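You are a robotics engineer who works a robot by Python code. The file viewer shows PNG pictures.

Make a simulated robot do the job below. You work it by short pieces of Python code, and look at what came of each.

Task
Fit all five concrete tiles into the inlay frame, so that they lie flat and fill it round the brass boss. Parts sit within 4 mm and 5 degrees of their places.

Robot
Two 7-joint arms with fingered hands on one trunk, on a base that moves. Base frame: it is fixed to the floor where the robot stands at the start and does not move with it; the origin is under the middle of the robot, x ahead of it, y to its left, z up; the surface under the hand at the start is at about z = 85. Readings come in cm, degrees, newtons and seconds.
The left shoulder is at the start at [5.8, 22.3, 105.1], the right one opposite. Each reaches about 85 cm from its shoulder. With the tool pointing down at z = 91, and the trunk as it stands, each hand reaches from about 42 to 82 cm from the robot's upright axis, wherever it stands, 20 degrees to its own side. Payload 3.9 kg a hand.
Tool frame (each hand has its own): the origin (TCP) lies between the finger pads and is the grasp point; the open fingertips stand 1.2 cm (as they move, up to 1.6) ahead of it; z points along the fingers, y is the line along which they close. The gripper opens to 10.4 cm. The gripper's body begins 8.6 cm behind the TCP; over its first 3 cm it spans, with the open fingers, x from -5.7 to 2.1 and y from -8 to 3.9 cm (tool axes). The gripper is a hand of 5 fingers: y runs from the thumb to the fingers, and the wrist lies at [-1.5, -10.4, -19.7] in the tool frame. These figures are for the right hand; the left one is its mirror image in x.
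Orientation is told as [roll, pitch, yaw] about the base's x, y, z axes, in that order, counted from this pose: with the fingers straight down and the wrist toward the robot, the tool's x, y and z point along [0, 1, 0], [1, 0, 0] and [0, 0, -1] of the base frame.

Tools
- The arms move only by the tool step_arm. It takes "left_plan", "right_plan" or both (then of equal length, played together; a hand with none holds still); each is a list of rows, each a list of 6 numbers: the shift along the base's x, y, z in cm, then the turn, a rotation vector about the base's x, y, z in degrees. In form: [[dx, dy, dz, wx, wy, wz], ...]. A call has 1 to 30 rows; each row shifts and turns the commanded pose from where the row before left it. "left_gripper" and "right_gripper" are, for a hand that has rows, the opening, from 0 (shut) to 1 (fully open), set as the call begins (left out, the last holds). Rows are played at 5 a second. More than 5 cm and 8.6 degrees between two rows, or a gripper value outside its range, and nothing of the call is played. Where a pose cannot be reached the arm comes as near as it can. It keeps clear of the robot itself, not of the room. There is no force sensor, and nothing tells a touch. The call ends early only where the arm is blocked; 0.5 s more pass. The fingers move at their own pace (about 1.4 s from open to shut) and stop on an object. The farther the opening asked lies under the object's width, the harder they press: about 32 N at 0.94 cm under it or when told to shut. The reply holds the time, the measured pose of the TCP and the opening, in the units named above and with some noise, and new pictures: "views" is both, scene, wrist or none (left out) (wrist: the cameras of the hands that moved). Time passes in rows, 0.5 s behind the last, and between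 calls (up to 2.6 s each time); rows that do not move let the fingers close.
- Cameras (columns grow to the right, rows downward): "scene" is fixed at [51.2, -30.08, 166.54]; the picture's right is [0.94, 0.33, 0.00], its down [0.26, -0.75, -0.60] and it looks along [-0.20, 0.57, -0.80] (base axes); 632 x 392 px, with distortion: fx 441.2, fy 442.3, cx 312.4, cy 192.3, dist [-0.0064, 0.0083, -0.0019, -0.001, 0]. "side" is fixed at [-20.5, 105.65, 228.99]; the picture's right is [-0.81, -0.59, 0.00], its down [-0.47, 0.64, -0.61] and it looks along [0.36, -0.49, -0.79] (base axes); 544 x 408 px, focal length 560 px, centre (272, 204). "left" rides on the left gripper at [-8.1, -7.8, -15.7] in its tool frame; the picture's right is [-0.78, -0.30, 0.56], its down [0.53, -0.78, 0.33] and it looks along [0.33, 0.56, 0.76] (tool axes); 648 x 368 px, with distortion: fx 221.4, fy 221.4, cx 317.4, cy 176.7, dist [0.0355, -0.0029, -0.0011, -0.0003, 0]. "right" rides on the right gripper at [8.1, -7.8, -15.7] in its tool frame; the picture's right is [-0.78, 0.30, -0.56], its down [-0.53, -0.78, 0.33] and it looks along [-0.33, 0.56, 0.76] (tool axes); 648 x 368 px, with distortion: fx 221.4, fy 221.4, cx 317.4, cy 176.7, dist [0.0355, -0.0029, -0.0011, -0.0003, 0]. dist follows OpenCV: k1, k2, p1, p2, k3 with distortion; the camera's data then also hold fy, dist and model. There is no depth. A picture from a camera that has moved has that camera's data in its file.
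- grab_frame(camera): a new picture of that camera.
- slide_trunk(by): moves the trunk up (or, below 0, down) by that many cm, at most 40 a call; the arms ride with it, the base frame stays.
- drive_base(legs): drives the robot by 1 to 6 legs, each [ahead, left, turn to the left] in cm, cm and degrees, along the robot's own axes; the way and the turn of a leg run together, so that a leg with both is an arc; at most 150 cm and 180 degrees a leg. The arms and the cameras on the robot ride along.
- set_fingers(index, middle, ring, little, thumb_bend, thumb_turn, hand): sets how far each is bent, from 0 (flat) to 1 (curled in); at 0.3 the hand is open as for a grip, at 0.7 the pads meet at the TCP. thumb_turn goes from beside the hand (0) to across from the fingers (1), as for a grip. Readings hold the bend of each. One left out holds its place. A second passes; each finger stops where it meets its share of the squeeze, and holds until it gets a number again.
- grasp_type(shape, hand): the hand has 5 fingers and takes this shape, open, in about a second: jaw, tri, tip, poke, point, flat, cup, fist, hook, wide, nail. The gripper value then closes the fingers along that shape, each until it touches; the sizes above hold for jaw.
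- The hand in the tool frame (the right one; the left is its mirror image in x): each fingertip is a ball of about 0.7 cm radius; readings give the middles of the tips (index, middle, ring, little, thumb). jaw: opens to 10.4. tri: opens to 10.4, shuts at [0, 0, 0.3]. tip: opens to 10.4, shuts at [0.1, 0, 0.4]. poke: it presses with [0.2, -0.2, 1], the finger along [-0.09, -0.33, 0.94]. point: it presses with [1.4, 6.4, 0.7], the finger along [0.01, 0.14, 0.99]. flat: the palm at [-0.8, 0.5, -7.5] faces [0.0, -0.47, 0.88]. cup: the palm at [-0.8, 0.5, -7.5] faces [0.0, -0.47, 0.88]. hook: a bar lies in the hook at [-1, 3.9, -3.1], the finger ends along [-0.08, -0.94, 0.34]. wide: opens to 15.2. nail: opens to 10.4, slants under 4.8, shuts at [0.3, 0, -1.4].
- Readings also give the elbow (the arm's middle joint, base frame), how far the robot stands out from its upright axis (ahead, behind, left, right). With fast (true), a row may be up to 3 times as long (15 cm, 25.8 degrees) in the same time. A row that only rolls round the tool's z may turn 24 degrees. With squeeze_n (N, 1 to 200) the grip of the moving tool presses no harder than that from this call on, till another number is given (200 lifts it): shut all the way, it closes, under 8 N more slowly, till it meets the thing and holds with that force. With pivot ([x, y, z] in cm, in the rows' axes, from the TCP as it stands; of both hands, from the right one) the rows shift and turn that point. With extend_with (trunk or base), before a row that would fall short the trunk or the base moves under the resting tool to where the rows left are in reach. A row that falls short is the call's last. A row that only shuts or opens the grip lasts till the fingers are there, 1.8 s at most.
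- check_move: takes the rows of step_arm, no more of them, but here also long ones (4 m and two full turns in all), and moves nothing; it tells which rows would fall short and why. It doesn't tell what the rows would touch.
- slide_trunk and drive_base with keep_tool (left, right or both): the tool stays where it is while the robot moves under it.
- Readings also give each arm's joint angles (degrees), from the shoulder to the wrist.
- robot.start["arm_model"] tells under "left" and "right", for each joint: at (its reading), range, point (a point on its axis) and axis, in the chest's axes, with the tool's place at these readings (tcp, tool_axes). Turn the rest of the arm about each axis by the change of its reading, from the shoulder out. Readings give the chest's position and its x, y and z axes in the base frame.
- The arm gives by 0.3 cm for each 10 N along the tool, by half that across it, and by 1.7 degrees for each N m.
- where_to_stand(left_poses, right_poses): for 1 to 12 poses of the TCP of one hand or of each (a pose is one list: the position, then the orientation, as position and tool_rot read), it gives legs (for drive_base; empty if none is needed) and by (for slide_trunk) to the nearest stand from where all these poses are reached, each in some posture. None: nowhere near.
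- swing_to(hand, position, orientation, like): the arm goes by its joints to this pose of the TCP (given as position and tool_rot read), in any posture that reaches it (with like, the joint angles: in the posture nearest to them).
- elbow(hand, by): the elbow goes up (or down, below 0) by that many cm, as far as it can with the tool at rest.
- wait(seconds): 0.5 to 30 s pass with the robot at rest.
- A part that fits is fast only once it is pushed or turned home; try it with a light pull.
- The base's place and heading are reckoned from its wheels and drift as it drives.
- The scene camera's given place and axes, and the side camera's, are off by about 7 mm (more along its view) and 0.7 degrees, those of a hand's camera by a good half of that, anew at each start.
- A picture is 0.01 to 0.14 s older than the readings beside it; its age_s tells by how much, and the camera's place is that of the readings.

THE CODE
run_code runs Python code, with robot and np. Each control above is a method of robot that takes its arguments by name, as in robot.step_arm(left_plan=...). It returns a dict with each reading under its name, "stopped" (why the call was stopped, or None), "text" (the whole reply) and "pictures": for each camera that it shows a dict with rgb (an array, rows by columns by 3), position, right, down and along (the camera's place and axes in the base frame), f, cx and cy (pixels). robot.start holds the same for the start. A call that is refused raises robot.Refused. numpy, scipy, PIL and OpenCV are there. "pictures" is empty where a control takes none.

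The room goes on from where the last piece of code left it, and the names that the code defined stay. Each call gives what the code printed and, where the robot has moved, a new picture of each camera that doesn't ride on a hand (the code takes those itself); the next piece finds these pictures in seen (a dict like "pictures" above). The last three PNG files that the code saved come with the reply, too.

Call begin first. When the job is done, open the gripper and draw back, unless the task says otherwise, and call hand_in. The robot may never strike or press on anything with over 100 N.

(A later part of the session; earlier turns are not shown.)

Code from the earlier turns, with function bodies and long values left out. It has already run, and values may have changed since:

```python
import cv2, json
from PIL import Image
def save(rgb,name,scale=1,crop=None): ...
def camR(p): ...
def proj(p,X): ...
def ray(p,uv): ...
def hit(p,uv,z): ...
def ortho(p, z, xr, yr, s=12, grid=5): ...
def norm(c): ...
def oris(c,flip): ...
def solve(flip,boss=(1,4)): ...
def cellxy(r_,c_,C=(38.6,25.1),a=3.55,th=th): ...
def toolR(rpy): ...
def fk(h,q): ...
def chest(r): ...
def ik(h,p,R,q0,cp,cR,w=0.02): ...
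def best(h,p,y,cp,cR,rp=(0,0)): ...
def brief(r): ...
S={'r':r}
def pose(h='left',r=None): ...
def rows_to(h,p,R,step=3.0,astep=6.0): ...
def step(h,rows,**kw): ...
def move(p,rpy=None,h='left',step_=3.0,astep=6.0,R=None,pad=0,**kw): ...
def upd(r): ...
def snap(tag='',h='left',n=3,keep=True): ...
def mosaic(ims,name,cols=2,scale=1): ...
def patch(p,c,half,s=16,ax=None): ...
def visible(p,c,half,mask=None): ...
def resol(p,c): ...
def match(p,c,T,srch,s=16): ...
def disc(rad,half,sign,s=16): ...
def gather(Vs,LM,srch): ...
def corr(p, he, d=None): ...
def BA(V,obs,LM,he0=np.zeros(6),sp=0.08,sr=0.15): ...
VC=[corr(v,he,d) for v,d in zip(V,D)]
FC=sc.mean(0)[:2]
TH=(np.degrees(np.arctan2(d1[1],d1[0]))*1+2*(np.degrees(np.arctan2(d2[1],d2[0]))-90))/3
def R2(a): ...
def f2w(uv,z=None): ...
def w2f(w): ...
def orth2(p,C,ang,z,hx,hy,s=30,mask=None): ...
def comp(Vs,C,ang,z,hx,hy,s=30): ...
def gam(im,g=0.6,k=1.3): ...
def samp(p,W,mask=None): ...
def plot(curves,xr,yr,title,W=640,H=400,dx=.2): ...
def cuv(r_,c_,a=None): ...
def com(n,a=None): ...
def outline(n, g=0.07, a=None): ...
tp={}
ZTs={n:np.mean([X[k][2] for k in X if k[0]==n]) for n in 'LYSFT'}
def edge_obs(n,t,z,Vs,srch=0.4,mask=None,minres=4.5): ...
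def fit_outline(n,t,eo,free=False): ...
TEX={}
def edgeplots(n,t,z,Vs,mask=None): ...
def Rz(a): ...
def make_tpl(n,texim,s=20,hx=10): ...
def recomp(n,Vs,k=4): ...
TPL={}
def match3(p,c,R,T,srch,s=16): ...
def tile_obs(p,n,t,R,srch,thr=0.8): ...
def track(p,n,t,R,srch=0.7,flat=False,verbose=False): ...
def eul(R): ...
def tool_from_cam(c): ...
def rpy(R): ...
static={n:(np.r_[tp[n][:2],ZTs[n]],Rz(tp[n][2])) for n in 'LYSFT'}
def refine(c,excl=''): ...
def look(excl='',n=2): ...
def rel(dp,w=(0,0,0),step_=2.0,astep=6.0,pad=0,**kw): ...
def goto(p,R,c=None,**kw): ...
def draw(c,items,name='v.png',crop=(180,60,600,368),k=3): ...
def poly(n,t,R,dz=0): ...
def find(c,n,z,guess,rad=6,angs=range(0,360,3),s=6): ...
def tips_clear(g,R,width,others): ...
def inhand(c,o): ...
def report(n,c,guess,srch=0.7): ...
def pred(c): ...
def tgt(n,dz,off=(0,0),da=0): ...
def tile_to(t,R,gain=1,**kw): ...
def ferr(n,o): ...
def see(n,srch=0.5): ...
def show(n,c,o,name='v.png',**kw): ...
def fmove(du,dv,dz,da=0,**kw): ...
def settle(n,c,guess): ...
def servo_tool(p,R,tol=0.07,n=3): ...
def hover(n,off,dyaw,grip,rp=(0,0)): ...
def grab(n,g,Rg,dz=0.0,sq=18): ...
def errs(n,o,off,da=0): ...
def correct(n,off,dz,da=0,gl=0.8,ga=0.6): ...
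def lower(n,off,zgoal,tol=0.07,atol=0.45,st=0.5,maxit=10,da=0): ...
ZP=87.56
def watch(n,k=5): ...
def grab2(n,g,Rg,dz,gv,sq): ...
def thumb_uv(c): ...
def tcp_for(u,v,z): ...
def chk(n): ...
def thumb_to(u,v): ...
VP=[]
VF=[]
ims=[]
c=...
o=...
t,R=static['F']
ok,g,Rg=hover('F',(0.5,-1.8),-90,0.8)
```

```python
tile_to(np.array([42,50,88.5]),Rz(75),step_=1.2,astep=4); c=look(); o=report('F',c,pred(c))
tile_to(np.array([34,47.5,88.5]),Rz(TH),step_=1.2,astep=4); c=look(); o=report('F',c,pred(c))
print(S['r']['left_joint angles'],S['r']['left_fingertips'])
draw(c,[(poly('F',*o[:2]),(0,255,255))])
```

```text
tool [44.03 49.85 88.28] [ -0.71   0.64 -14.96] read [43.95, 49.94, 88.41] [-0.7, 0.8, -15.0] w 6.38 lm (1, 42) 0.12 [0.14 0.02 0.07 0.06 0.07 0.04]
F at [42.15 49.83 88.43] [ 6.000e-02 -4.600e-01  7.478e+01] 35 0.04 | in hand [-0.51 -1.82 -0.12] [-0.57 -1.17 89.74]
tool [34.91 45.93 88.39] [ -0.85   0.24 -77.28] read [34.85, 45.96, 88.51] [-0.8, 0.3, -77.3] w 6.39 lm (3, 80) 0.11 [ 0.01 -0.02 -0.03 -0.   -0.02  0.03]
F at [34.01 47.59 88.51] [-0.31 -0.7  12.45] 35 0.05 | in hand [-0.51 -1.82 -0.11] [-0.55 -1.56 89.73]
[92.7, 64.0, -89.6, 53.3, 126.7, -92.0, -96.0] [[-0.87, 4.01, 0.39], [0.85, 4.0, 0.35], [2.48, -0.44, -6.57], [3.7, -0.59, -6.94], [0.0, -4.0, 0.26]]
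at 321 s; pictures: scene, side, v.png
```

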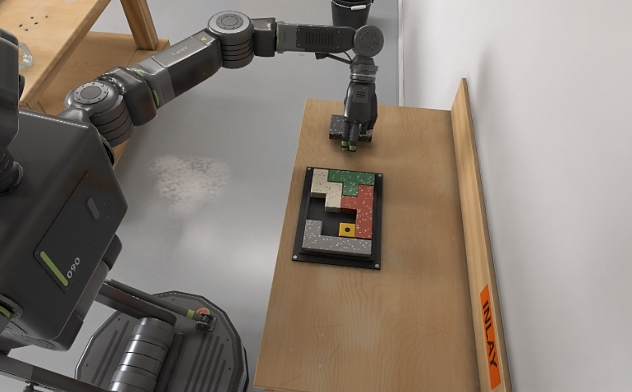

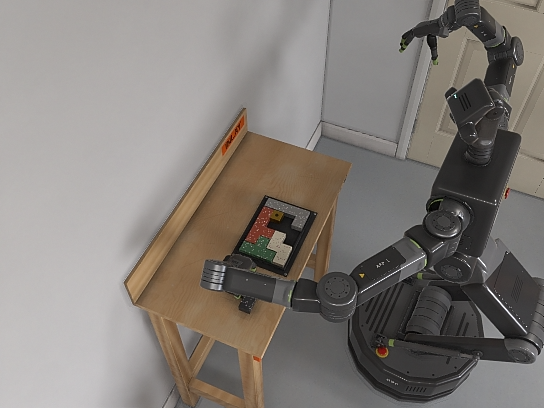

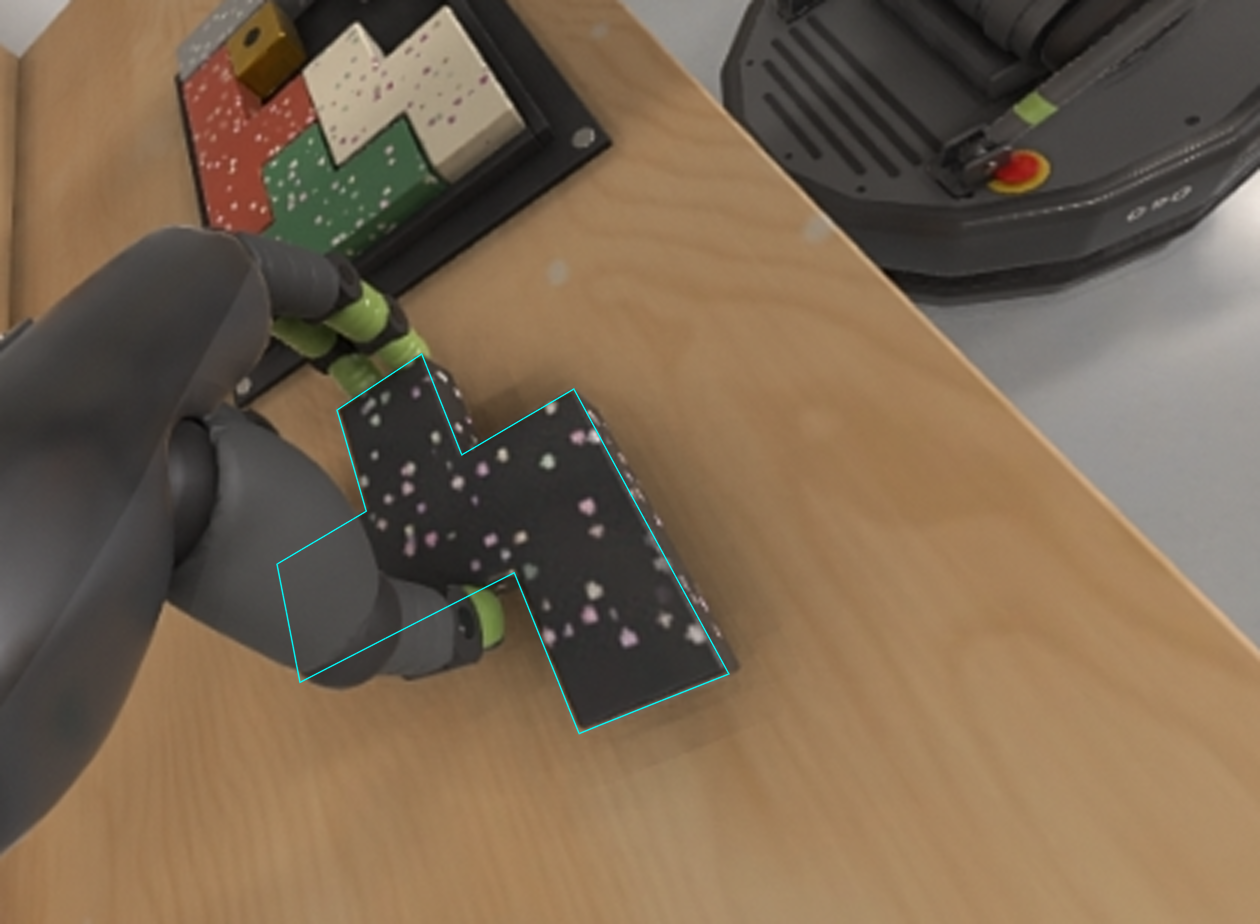

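```python
rel([0,0,2.1],step_=0.7); c=look(); o=report('F',c,pred(c))
offF=(-0.07,0.01)
tile_to(*tgt('F',3.0,offF),step_=1.3); c,o=see('F')
tile_to(*tgt('F',2.35,offF),step_=0.3,gain=0.85); c,o=see('F')
show('F',c,o)
```

```text
tool [34.85 45.95 90.43] [ -0.84   0.29 -77.26] read [34.8, 45.93, 90.47] [-0.9, 0.3, -77.3] w 6.39 lm (3, 82) 0.13 [ 0.05  0.07  0.01 -0.09  0.01  0.02]
F at [33.95 47.62 90.55] [-0.27 -0.76 12.46] 35 0.05 | in hand [-0.51 -1.82 -0.11] [-0.55 -1.6  89.73]
tool [37.66 20.72 90.51] [ -1.42   0.61 -77.77] read [37.6, 20.68, 90.53] [-1.5, 0.6, -77.7] w 6.42 lm (1, 41) 0.09 [-0.06  0.09  0.05  0.03  0.01  0.03]
F at [36.74 22.37 90.63] [ 0.08 -1.39 12.72] 35 0.04 | in hand [-0.55 -1.81 -0.08] [-0.54 -2.81 90.5 ]
   frame err [-0.18 -0.01] dz 3.07 ang [ 0.08 -1.39  0.47] bottom corner err u [-0.18 -0.09] v [-0.05  0.04] z [2.95 3.22]
tool [37.75 20.74 89.87] [ -2.77   0.8  -78.  ] read [37.73, 20.66, 89.95] [-2.7, 0.7, -77.9] w 6.36 lm (1, 39) 0.12 [ 0.    0.07 -0.05 -0.    0.04 -0.02]
F at [36.89 22.41 90.  ] [ 0.39 -0.25 11.96] 35 0.04 | in hand [-0.5  -1.82 -0.09] [-0.41 -3.02 89.97]
   frame err [-0.03 -0.  ] dz 2.44 ang [ 0.39 -0.25 -0.28] bottom corner err u [-0.05  0.  ] v [-0.02  0.04] z [2.4  2.48]
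at 329 s; pictures: scene, side, v.png
```

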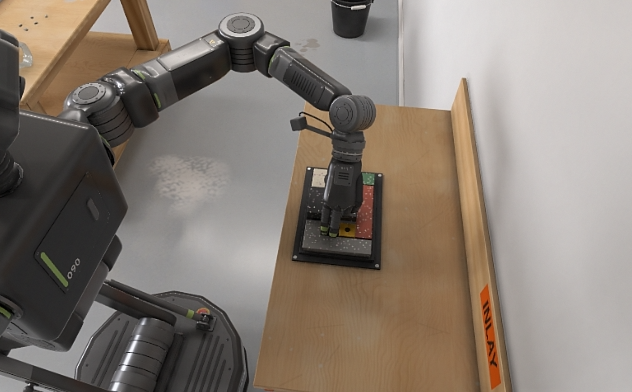

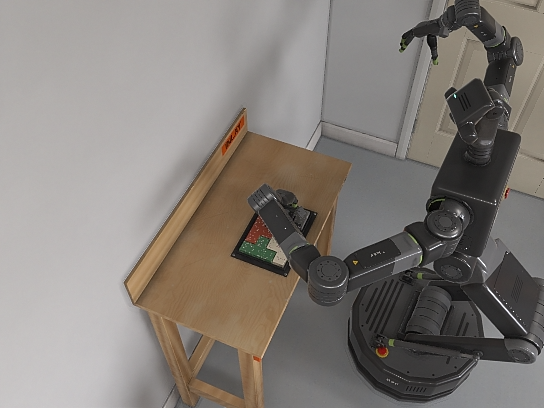

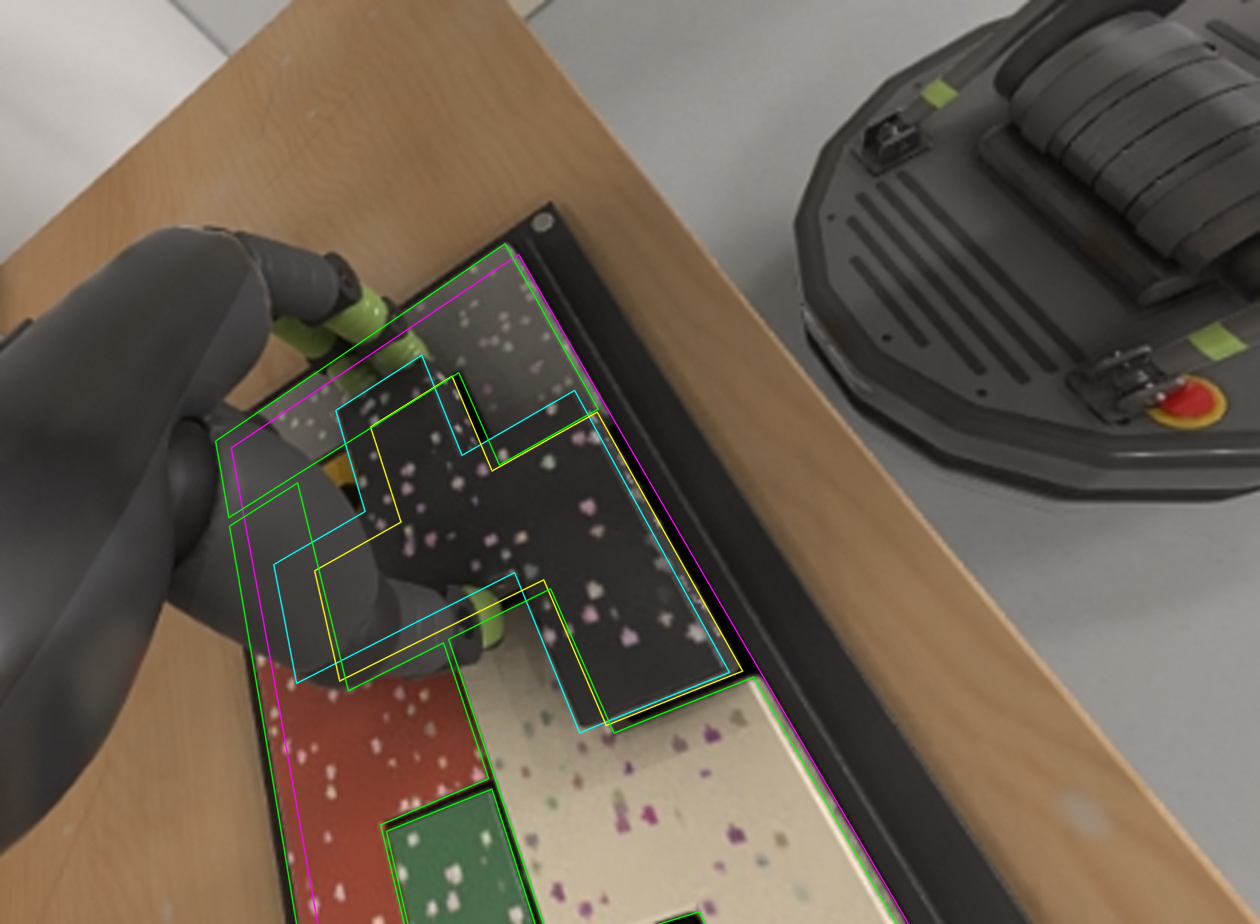

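```python
fmove(-0.05,0.02,-0.3,step_=0.3); c,o=see('F')
e,a,z=errs('F',o,offF)
if np.abs(e).max()<0.08 and abs(a[2])<0.8:
    rel([0,0,-0.5],step_=0.17); c,o=see('F')
show('F',c,o)
```

```text
tool [37.6  20.83 89.56] [ -2.74   0.81 -77.96] read [37.61, 20.75, 89.56] [-2.6, 0.7, -77.9] w 6.36 lm (1, 40) 0.1 [-0.08 -0.01 -0.12  0.08  0.01  0.01]
F at [36.74 22.5  89.7 ] [ 0.39 -0.3  12.  ] 35 0.03 | in hand [-0.5  -1.82 -0.09] [-0.42 -3.03 89.96]
   frame err [-0.15  0.11] dz 2.14 ang [ 0.39 -0.3  -0.24] bottom corner err u [-0.16 -0.12] v [0.1  0.15] z [2.1  2.18]
at 330 s; pictures: scene, side, v.png
```

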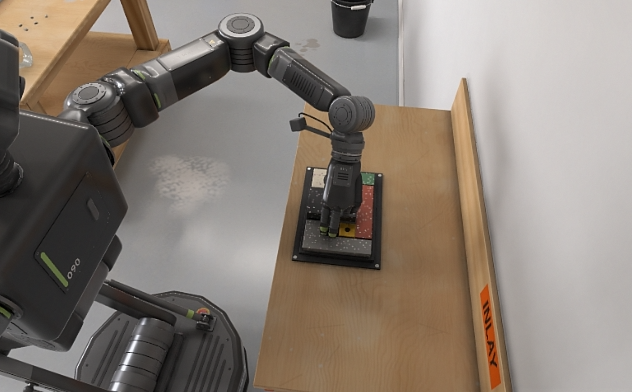

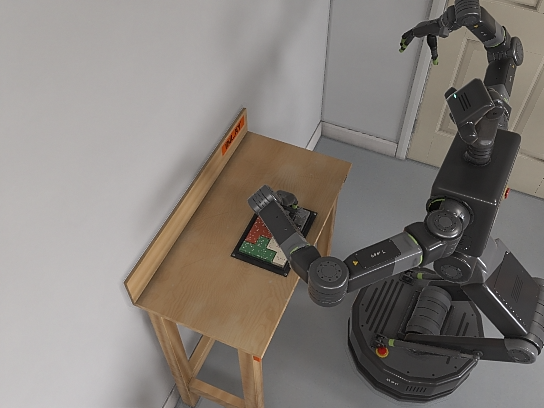

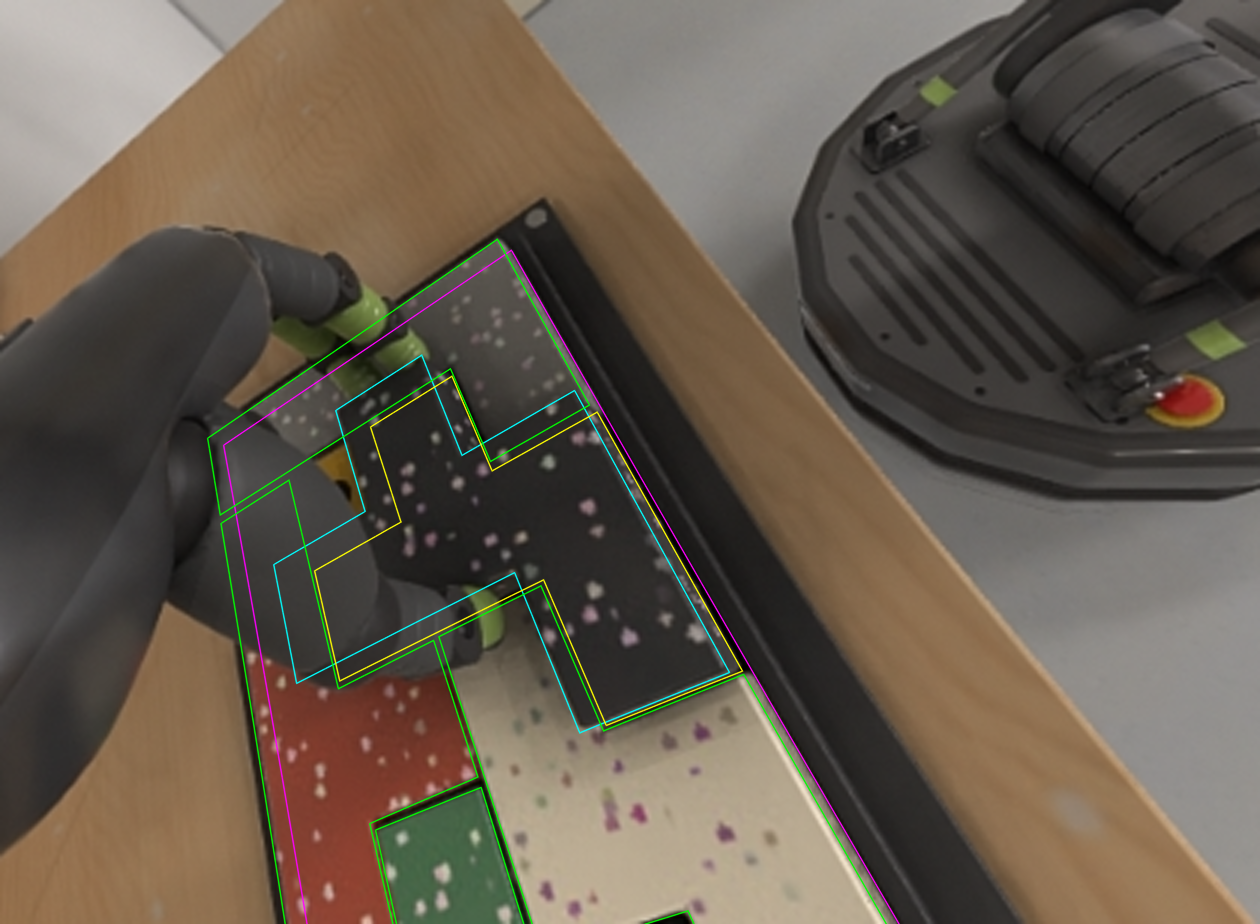

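```python
for i in range(4):
    e,a,z=errs('F',S['o'],offF)
    if np.abs(e).max()<0.055 and abs(a[2])<0.7:
        rel([0,0,-0.45],step_=0.15); c,o=see('F'); break
    fmove(-e[0]*0.7,-e[1]*0.7,0); c,o=see('F')
show('F',c,o)
```

```text
tool [37.71 20.71 89.48] [ -2.77   0.74 -78.01] read [37.67, 20.66, 89.46] [-2.7, 0.7, -77.9] w 6.36 lm (1, 35) 0.09 [-0.15 -0.02 -0.09  0.03 -0.03  0.02]
F at [36.85 22.39 89.61] [ 0.33 -0.27 11.95] 35 0.04 | in hand [-0.5  -1.82 -0.09] [-0.41 -3.04 89.96]
   frame err [-0.07 -0.02] dz 2.05 ang [ 0.33 -0.27 -0.29] bottom corner err u [-0.09 -0.03] v [-0.04  0.02] z [2.02 2.09]
tool [37.69 20.76 89.16] [ -2.78   0.75 -78.01] read [37.56, 20.75, 89.2] [-2.6, 0.7, -77.9] w 6.36 lm (1, 35) 0.08 [ 0.01 -0.   -0.06  0.03  0.03 -0.02]
F at [36.94 22.48 89.3 ] [ 0.43 -0.29 10.72] 35 0.05 | in hand [-0.38 -1.84 -0.1 ] [-0.27 -3.08 88.73]
   frame err [0.04 0.05] dz 1.74 ang [ 0.43 -0.29 -1.52] bottom corner err u [-0.09  0.19] v [-0.1   0.19] z [1.69 1.78]
at 333 s; pictures: scene, side, v.png
```

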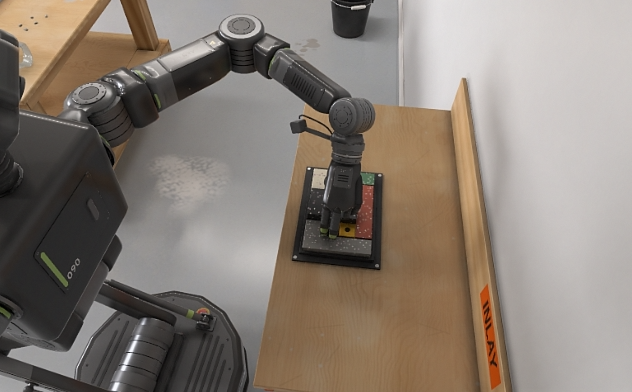

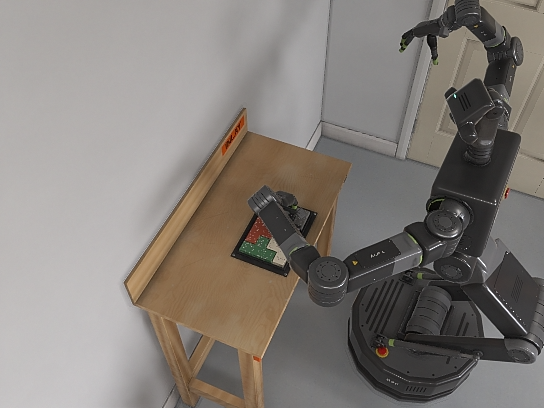

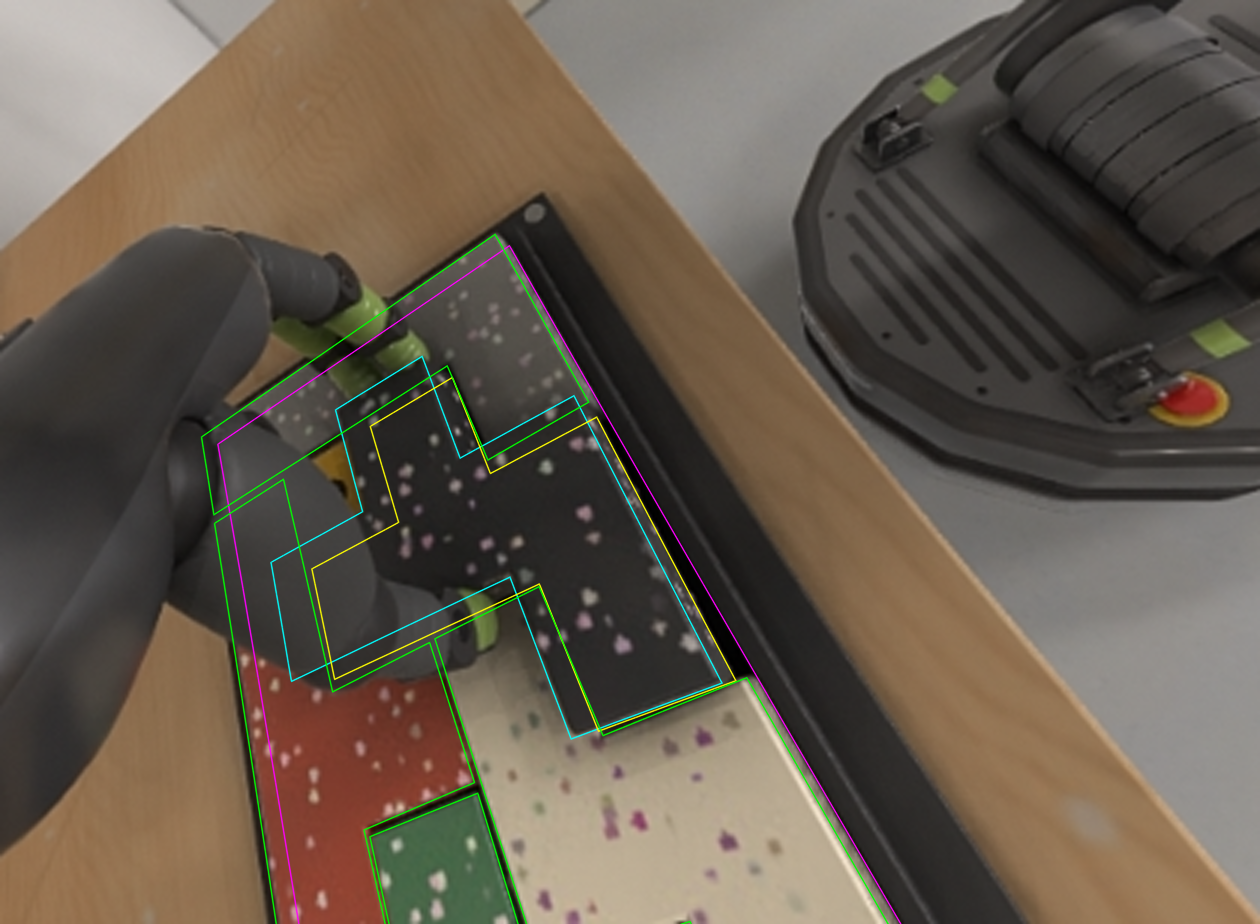

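```python
rel([0,0,-0.4],step_=0.14); c,o=see('F')
for n in 'SLY':
    oo=track(c,n,*static[n],flat=True)
    if oo: print(n,oo[2],end=''); ferr(n,oo)
p,R=c['T']; print([np.round((p+R@np.array(f))[2]-0.7,2) for f in S['r']['left_fingertips']])
show('F',c,o)
```

```text
tool [37.66 20.68 88.8 ] [ -2.69   0.72 -77.89] read [37.57, 20.7, 88.78] [-2.6, 0.8, -77.9] w 6.38 lm (1, 38) 0.1 [ 0.04  0.1  -0.08 -0.01  0.06  0.01]
F at [36.84 22.38 88.93] [ 0.35 -1.35 11.66] 35 0.03 | in hand [-0.45 -1.84 -0.08] [-0.35 -4.04 89.57]
   frame err [-0.08 -0.02] dz 1.37 ang [ 0.35 -1.35 -0.58] bottom corner err u [-0.09  0.02] v [-0.07  0.04] z [1.25 1.52]
S 13   frame err [-0.09  0.07] dz 0.00 ang [ 0.  0. -0.] bottom corner err u [-0.09 -0.09] v [0.07 0.07] z [0. 0.]
L 9   frame err [-0.05 -0.08] dz 0.00 ang [ 0.    0.   -0.06] bottom corner err u [-0.06 -0.05] v [-0.09 -0.07] z [0. 0.]
Y 18   frame err [-0.04  0.11] dz 0.00 ang [0.   0.   0.21] bottom corner err u [-0.06 -0.01] v [0.09 0.12] z [0. 0.]
[np.float64(87.69), np.float64(87.56), np.float64(94.55), np.float64(94.86), np.float64(87.76)]
at 334 s; pictures: scene, side, v.png
```

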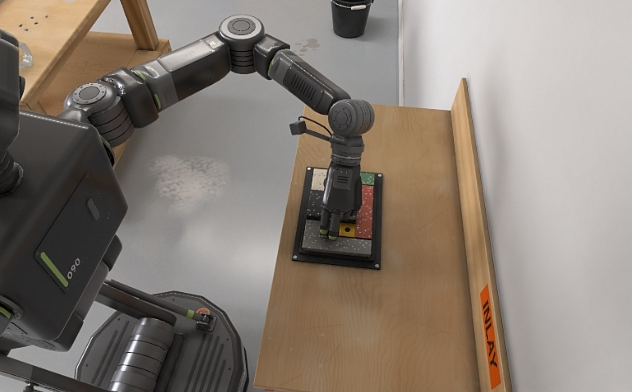

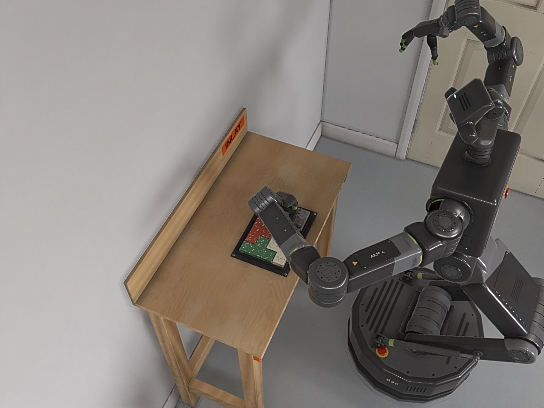

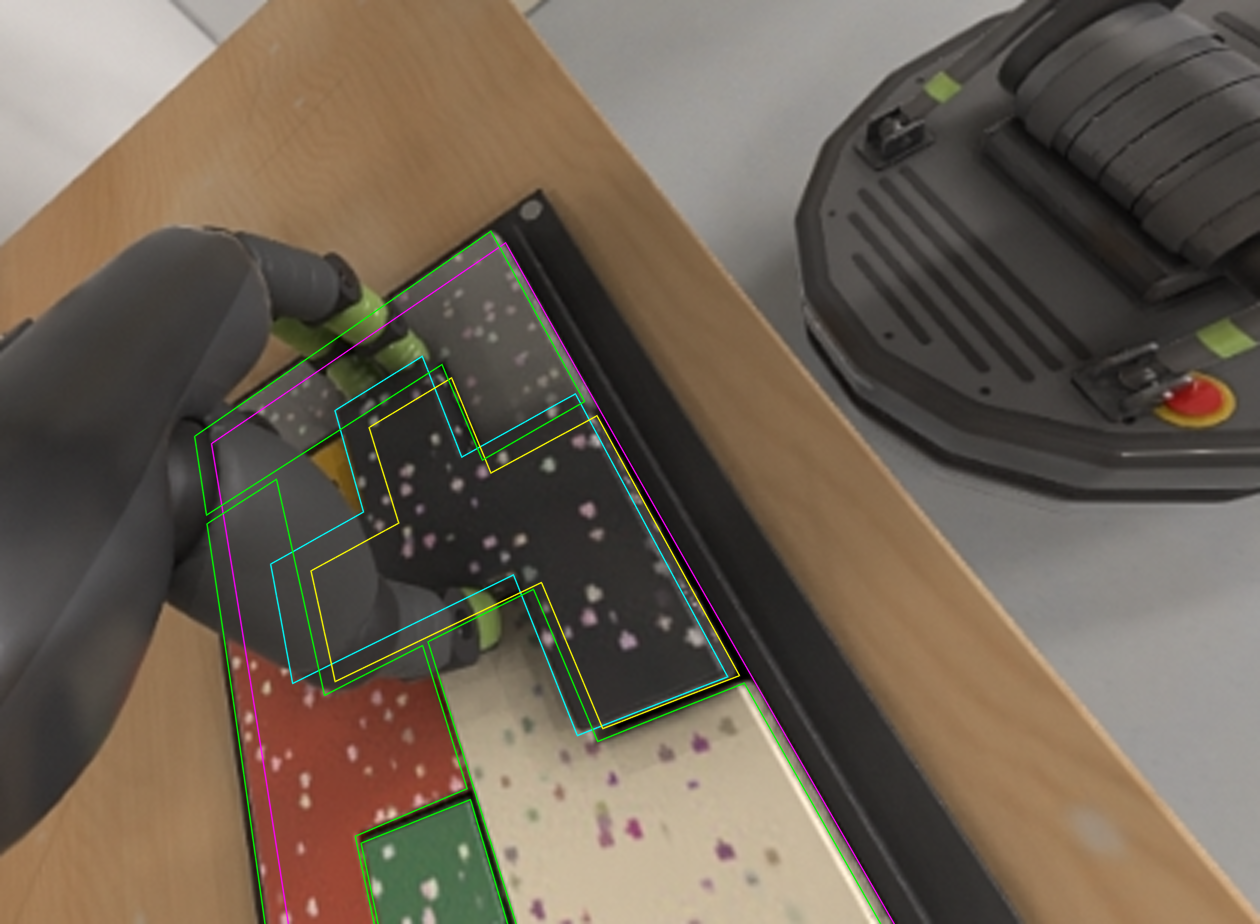

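```python
fmove(0.1,0,0); c,o=see('F')
if errs('F',o,(0,0))[0][0]<-0.03: fmove(0.07,0,0); c,o=see('F')
r=step('left',[[0]*6]*2,left_gripper=0.76); print(r['left_width'])
rel([0,0,3],step_=0.8); c=look(); o=report('F',c,tgt('F',0.2),srch=0.9)
if o: ferr('F',o); show('F',c,o)
else: draw(c,[])
```

```text
tool [37.68 20.68 88.79] [ -2.71   0.69 -77.92] read [37.58, 20.7, 88.77] [-2.6, 0.7, -77.8] w 6.38 lm (1, 38) 0.11 [ 0.04  0.1  -0.08 -0.01  0.06  0.01]
F at [36.85 22.39 88.92] [ 0.31 -1.25 11.68] 35 0.04 | in hand [-0.46 -1.84 -0.08] [-0.36 -3.97 89.62]
   frame err [-0.07 -0.02] dz 1.36 ang [ 0.31 -1.25 -0.56] bottom corner err u [-0.08  0.03] v [-0.07  0.04] z [1.25 1.5 ]
tool [37.77 20.68 88.8 ] [ -2.74   0.68 -77.95] read [37.69, 20.57, 88.85] [-2.6, 0.7, -77.8] w 6.38 lm (1, 37) 0.11 [ 0.01  0.07  0.01 -0.01  0.01 -0.03]
F at [36.91 22.37 88.93] [ 0.29 -1.04 11.93] 35 0.04 | in hand [-0.5  -1.84 -0.09] [-0.38 -3.78 89.9 ]
   frame err [-0.02 -0.04] dz 1.37 ang [ 0.29 -1.04 -0.31] bottom corner err u [-0.01  0.05] v [-0.07 -0.01] z [1.28 1.49]
8.2
tool [37.84 20.76 91.61] [ -2.77   0.83 -78.  ] read [37.82, 20.85, 91.72] [-2.8, 0.8, -78.0] w 8.14 lm (2, 77) 0.09 [-0.04  0.05 -0.02  0.04  0.03  0.04]
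F at [36.88 22.43 87.55] [-0.16 -0.03 12.7 ] 39 0.03 | in hand [-0.39 -1.78  4.12] [-1.03 -2.79 90.7 ]
   frame err [-0.03  0.02] dz -0.01 ang [-0.16 -0.03  0.46] bottom corner err u [-0.07  0.01] v [-0.03  0.06] z [-0.03  0.  ]
at 340 s; pictures: scene, side, v.png
```

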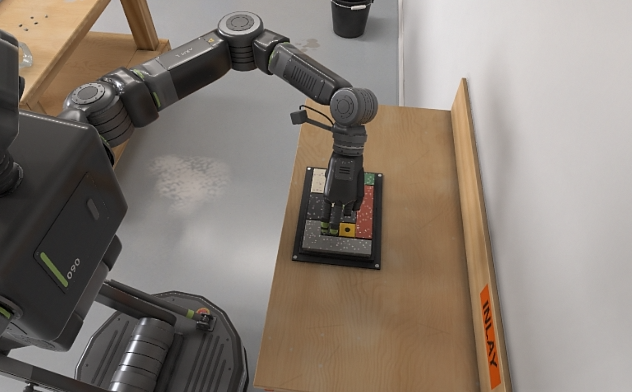

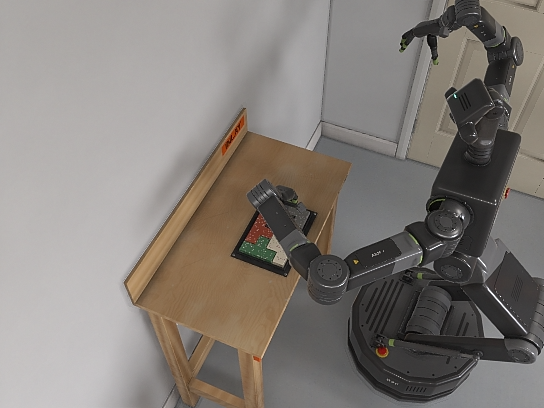

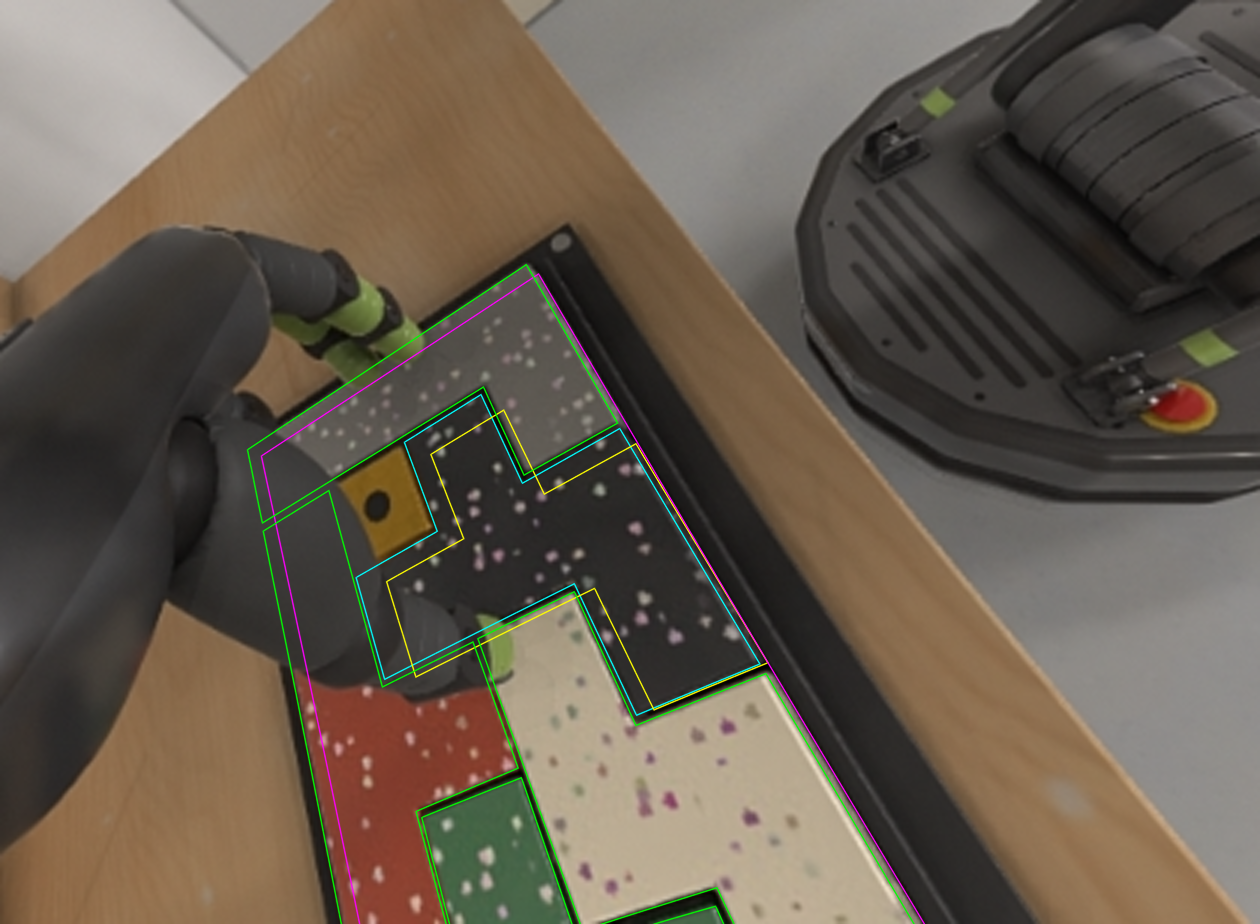

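```python
static['F']=o[:2]
rel([0,0,5])
for p,y in [([42,34,98],-25),([38,33,99],8)]:
    move(p,[0,0,y]); c=look('LYSTF')
    for n in 'LYSTF':
        oo=track(c,n,*static[n])
        if oo: print(n,oo[2],end=''); ferr(n,oo)
Image.fromarray(gam(orth2(c,FC,TH,ZP,10,13.5,36)[0],0.8,1.1)).save('final.png')
step('left',[[0]*6],left_gripper=1.0)
r=move([30,45,112],[0,0,0]); r=upd(robot.wait(seconds=3)); brief(r)
sc_=robot.grab_frame(camera='scene')['pictures']['scene']; save(sc_['rgb'],'s.png',4,(260,130,460,300))
```

```text
tool [42.11 34.08 97.99] [ -0.17  -0.28 -25.19] read [42.15, 34.12, 98.06] [-0.2, -0.3, -25.1] w 8.14 lm (5, 5) 0.09 [-0.05 -0.07 -0.04  0.01 -0.05 -0.05]
L 40   frame err [-0.05 -0.06] dz 0.04 ang [ 0.12 -0.04 -0.05] bottom corner err u [-0.05 -0.05] v [-0.07 -0.05] z [0.03 0.05]
Y 38   frame err [-0.04  0.11] dz 0.05 ang [-0.09 -0.19  0.28] bottom corner err u [-0.06  0.01] v [0.08 0.12] z [0.03 0.07]
S 33   frame err [-0.09  0.05] dz 0.05 ang [0.69 0.06 0.14] bottom corner err u [-0.11 -0.08] v [0.07 0.09] z [-0.01  0.12]
T 35   frame err [0.01 0.16] dz -0.03 ang [-0.43 -0.15 -0.59] bottom corner err u [-0.03  0.04] v [0.09 0.2 ] z [-0.07  0.  ]
F 49   frame err [-0.03  0.01] dz 0.02 ang [ 0.19 -0.19  0.53] bottom corner err u [-0.08  0.02] v [-0.02  0.08] z [-0.    0.04]
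tool [37.94 32.84 99.01] [-0.05  0.06  7.9 ] read [37.97, 32.9, 99.05] [-0.1, 0.0, 8.0] w 8.14 lm (4, 4) 0.08 [-0.07 -0.03  0.05  0.02 -0.06  0.04]
L 40   frame err [-0.07 -0.06] dz 0.04 ang [ 0.23 -0.08 -0.02] bottom corner err u [-0.06 -0.06] v [-0.06 -0.05] z [0.02 0.06]
Y 38   frame err [-0.05  0.11] dz 0.07 ang [-0.05 -0.26  0.27] bottom corner err u [-0.07 -0.01] v [0.09 0.12] z [0.05 0.09]
S 33   frame err [-0.1   0.05] dz 0.03 ang [0.12 0.26 0.15] bottom corner err u [-0.12 -0.1 ] v [0.04 0.06] z [0.   0.06]
T 35   frame err [0.   0.17] dz -0.02 ang [-0.24 -0.27 -0.59] bottom corner err u [-0.04  0.04] v [0.11 0.22] z [-0.06  0.  ]
F 49   frame err [-0.04  0.01] dz -0.01 ang [ 0.15 -0.39  0.55] bottom corner err u [-0.08  0.02] v [-0.03  0.08] z [-0.05  0.04]
stopped None t 356.6 L [30.16, 44.88, 111.85] [0.0, 0.1, 0.1] w 9.56 q [125.6, 82.3, -84.4, 93.5, 93.6, -88.1, 4.8] | R [29.85, -42.12, 115.47] [0.1, -0.3, -0.1] base [-6.57, -8.24, 7.7] chest [-6.78, -8.31, 111.25]
at 357 s; pictures: scene, side, final.png, s.png
```

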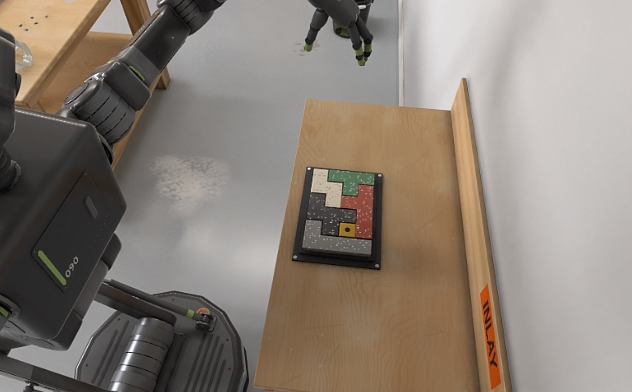

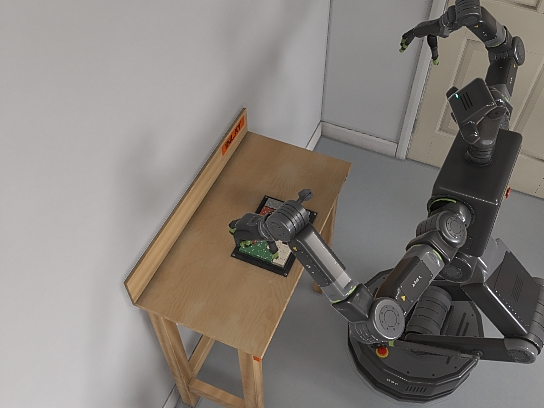

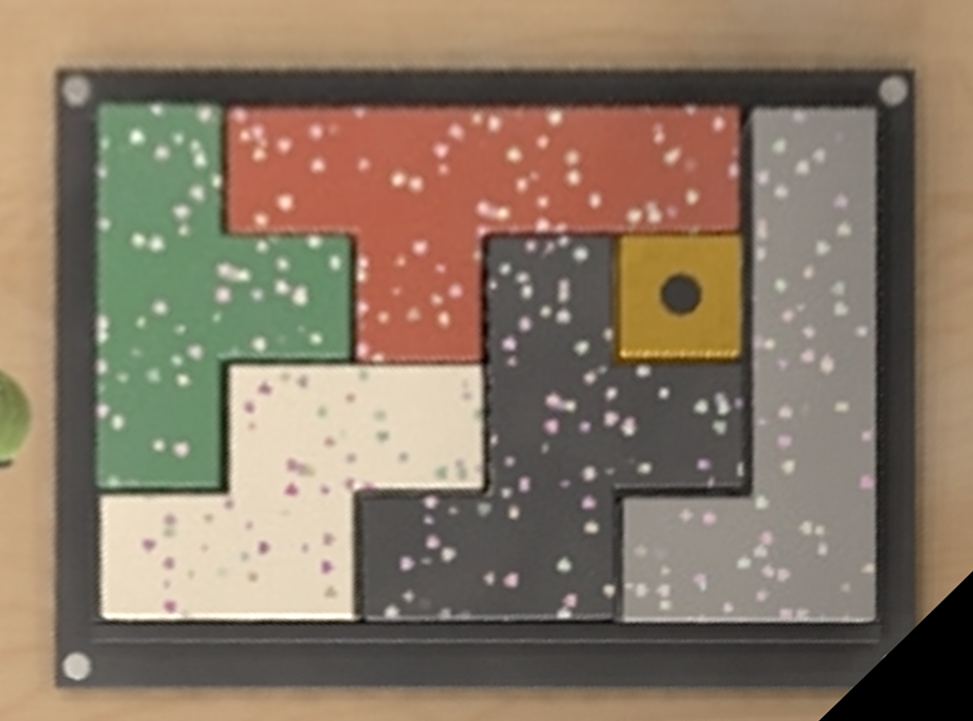

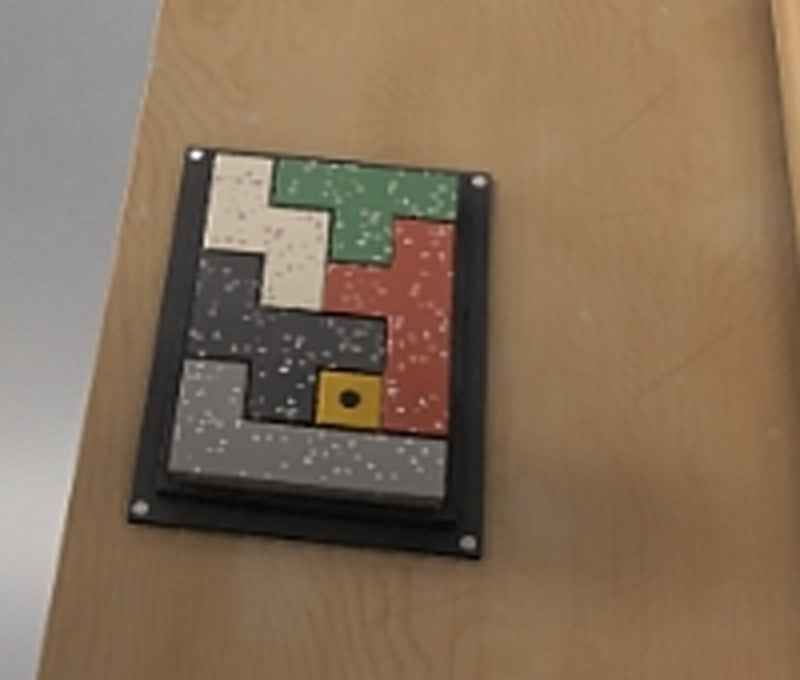

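Request:
hand_in()

```text
Handed in.
```

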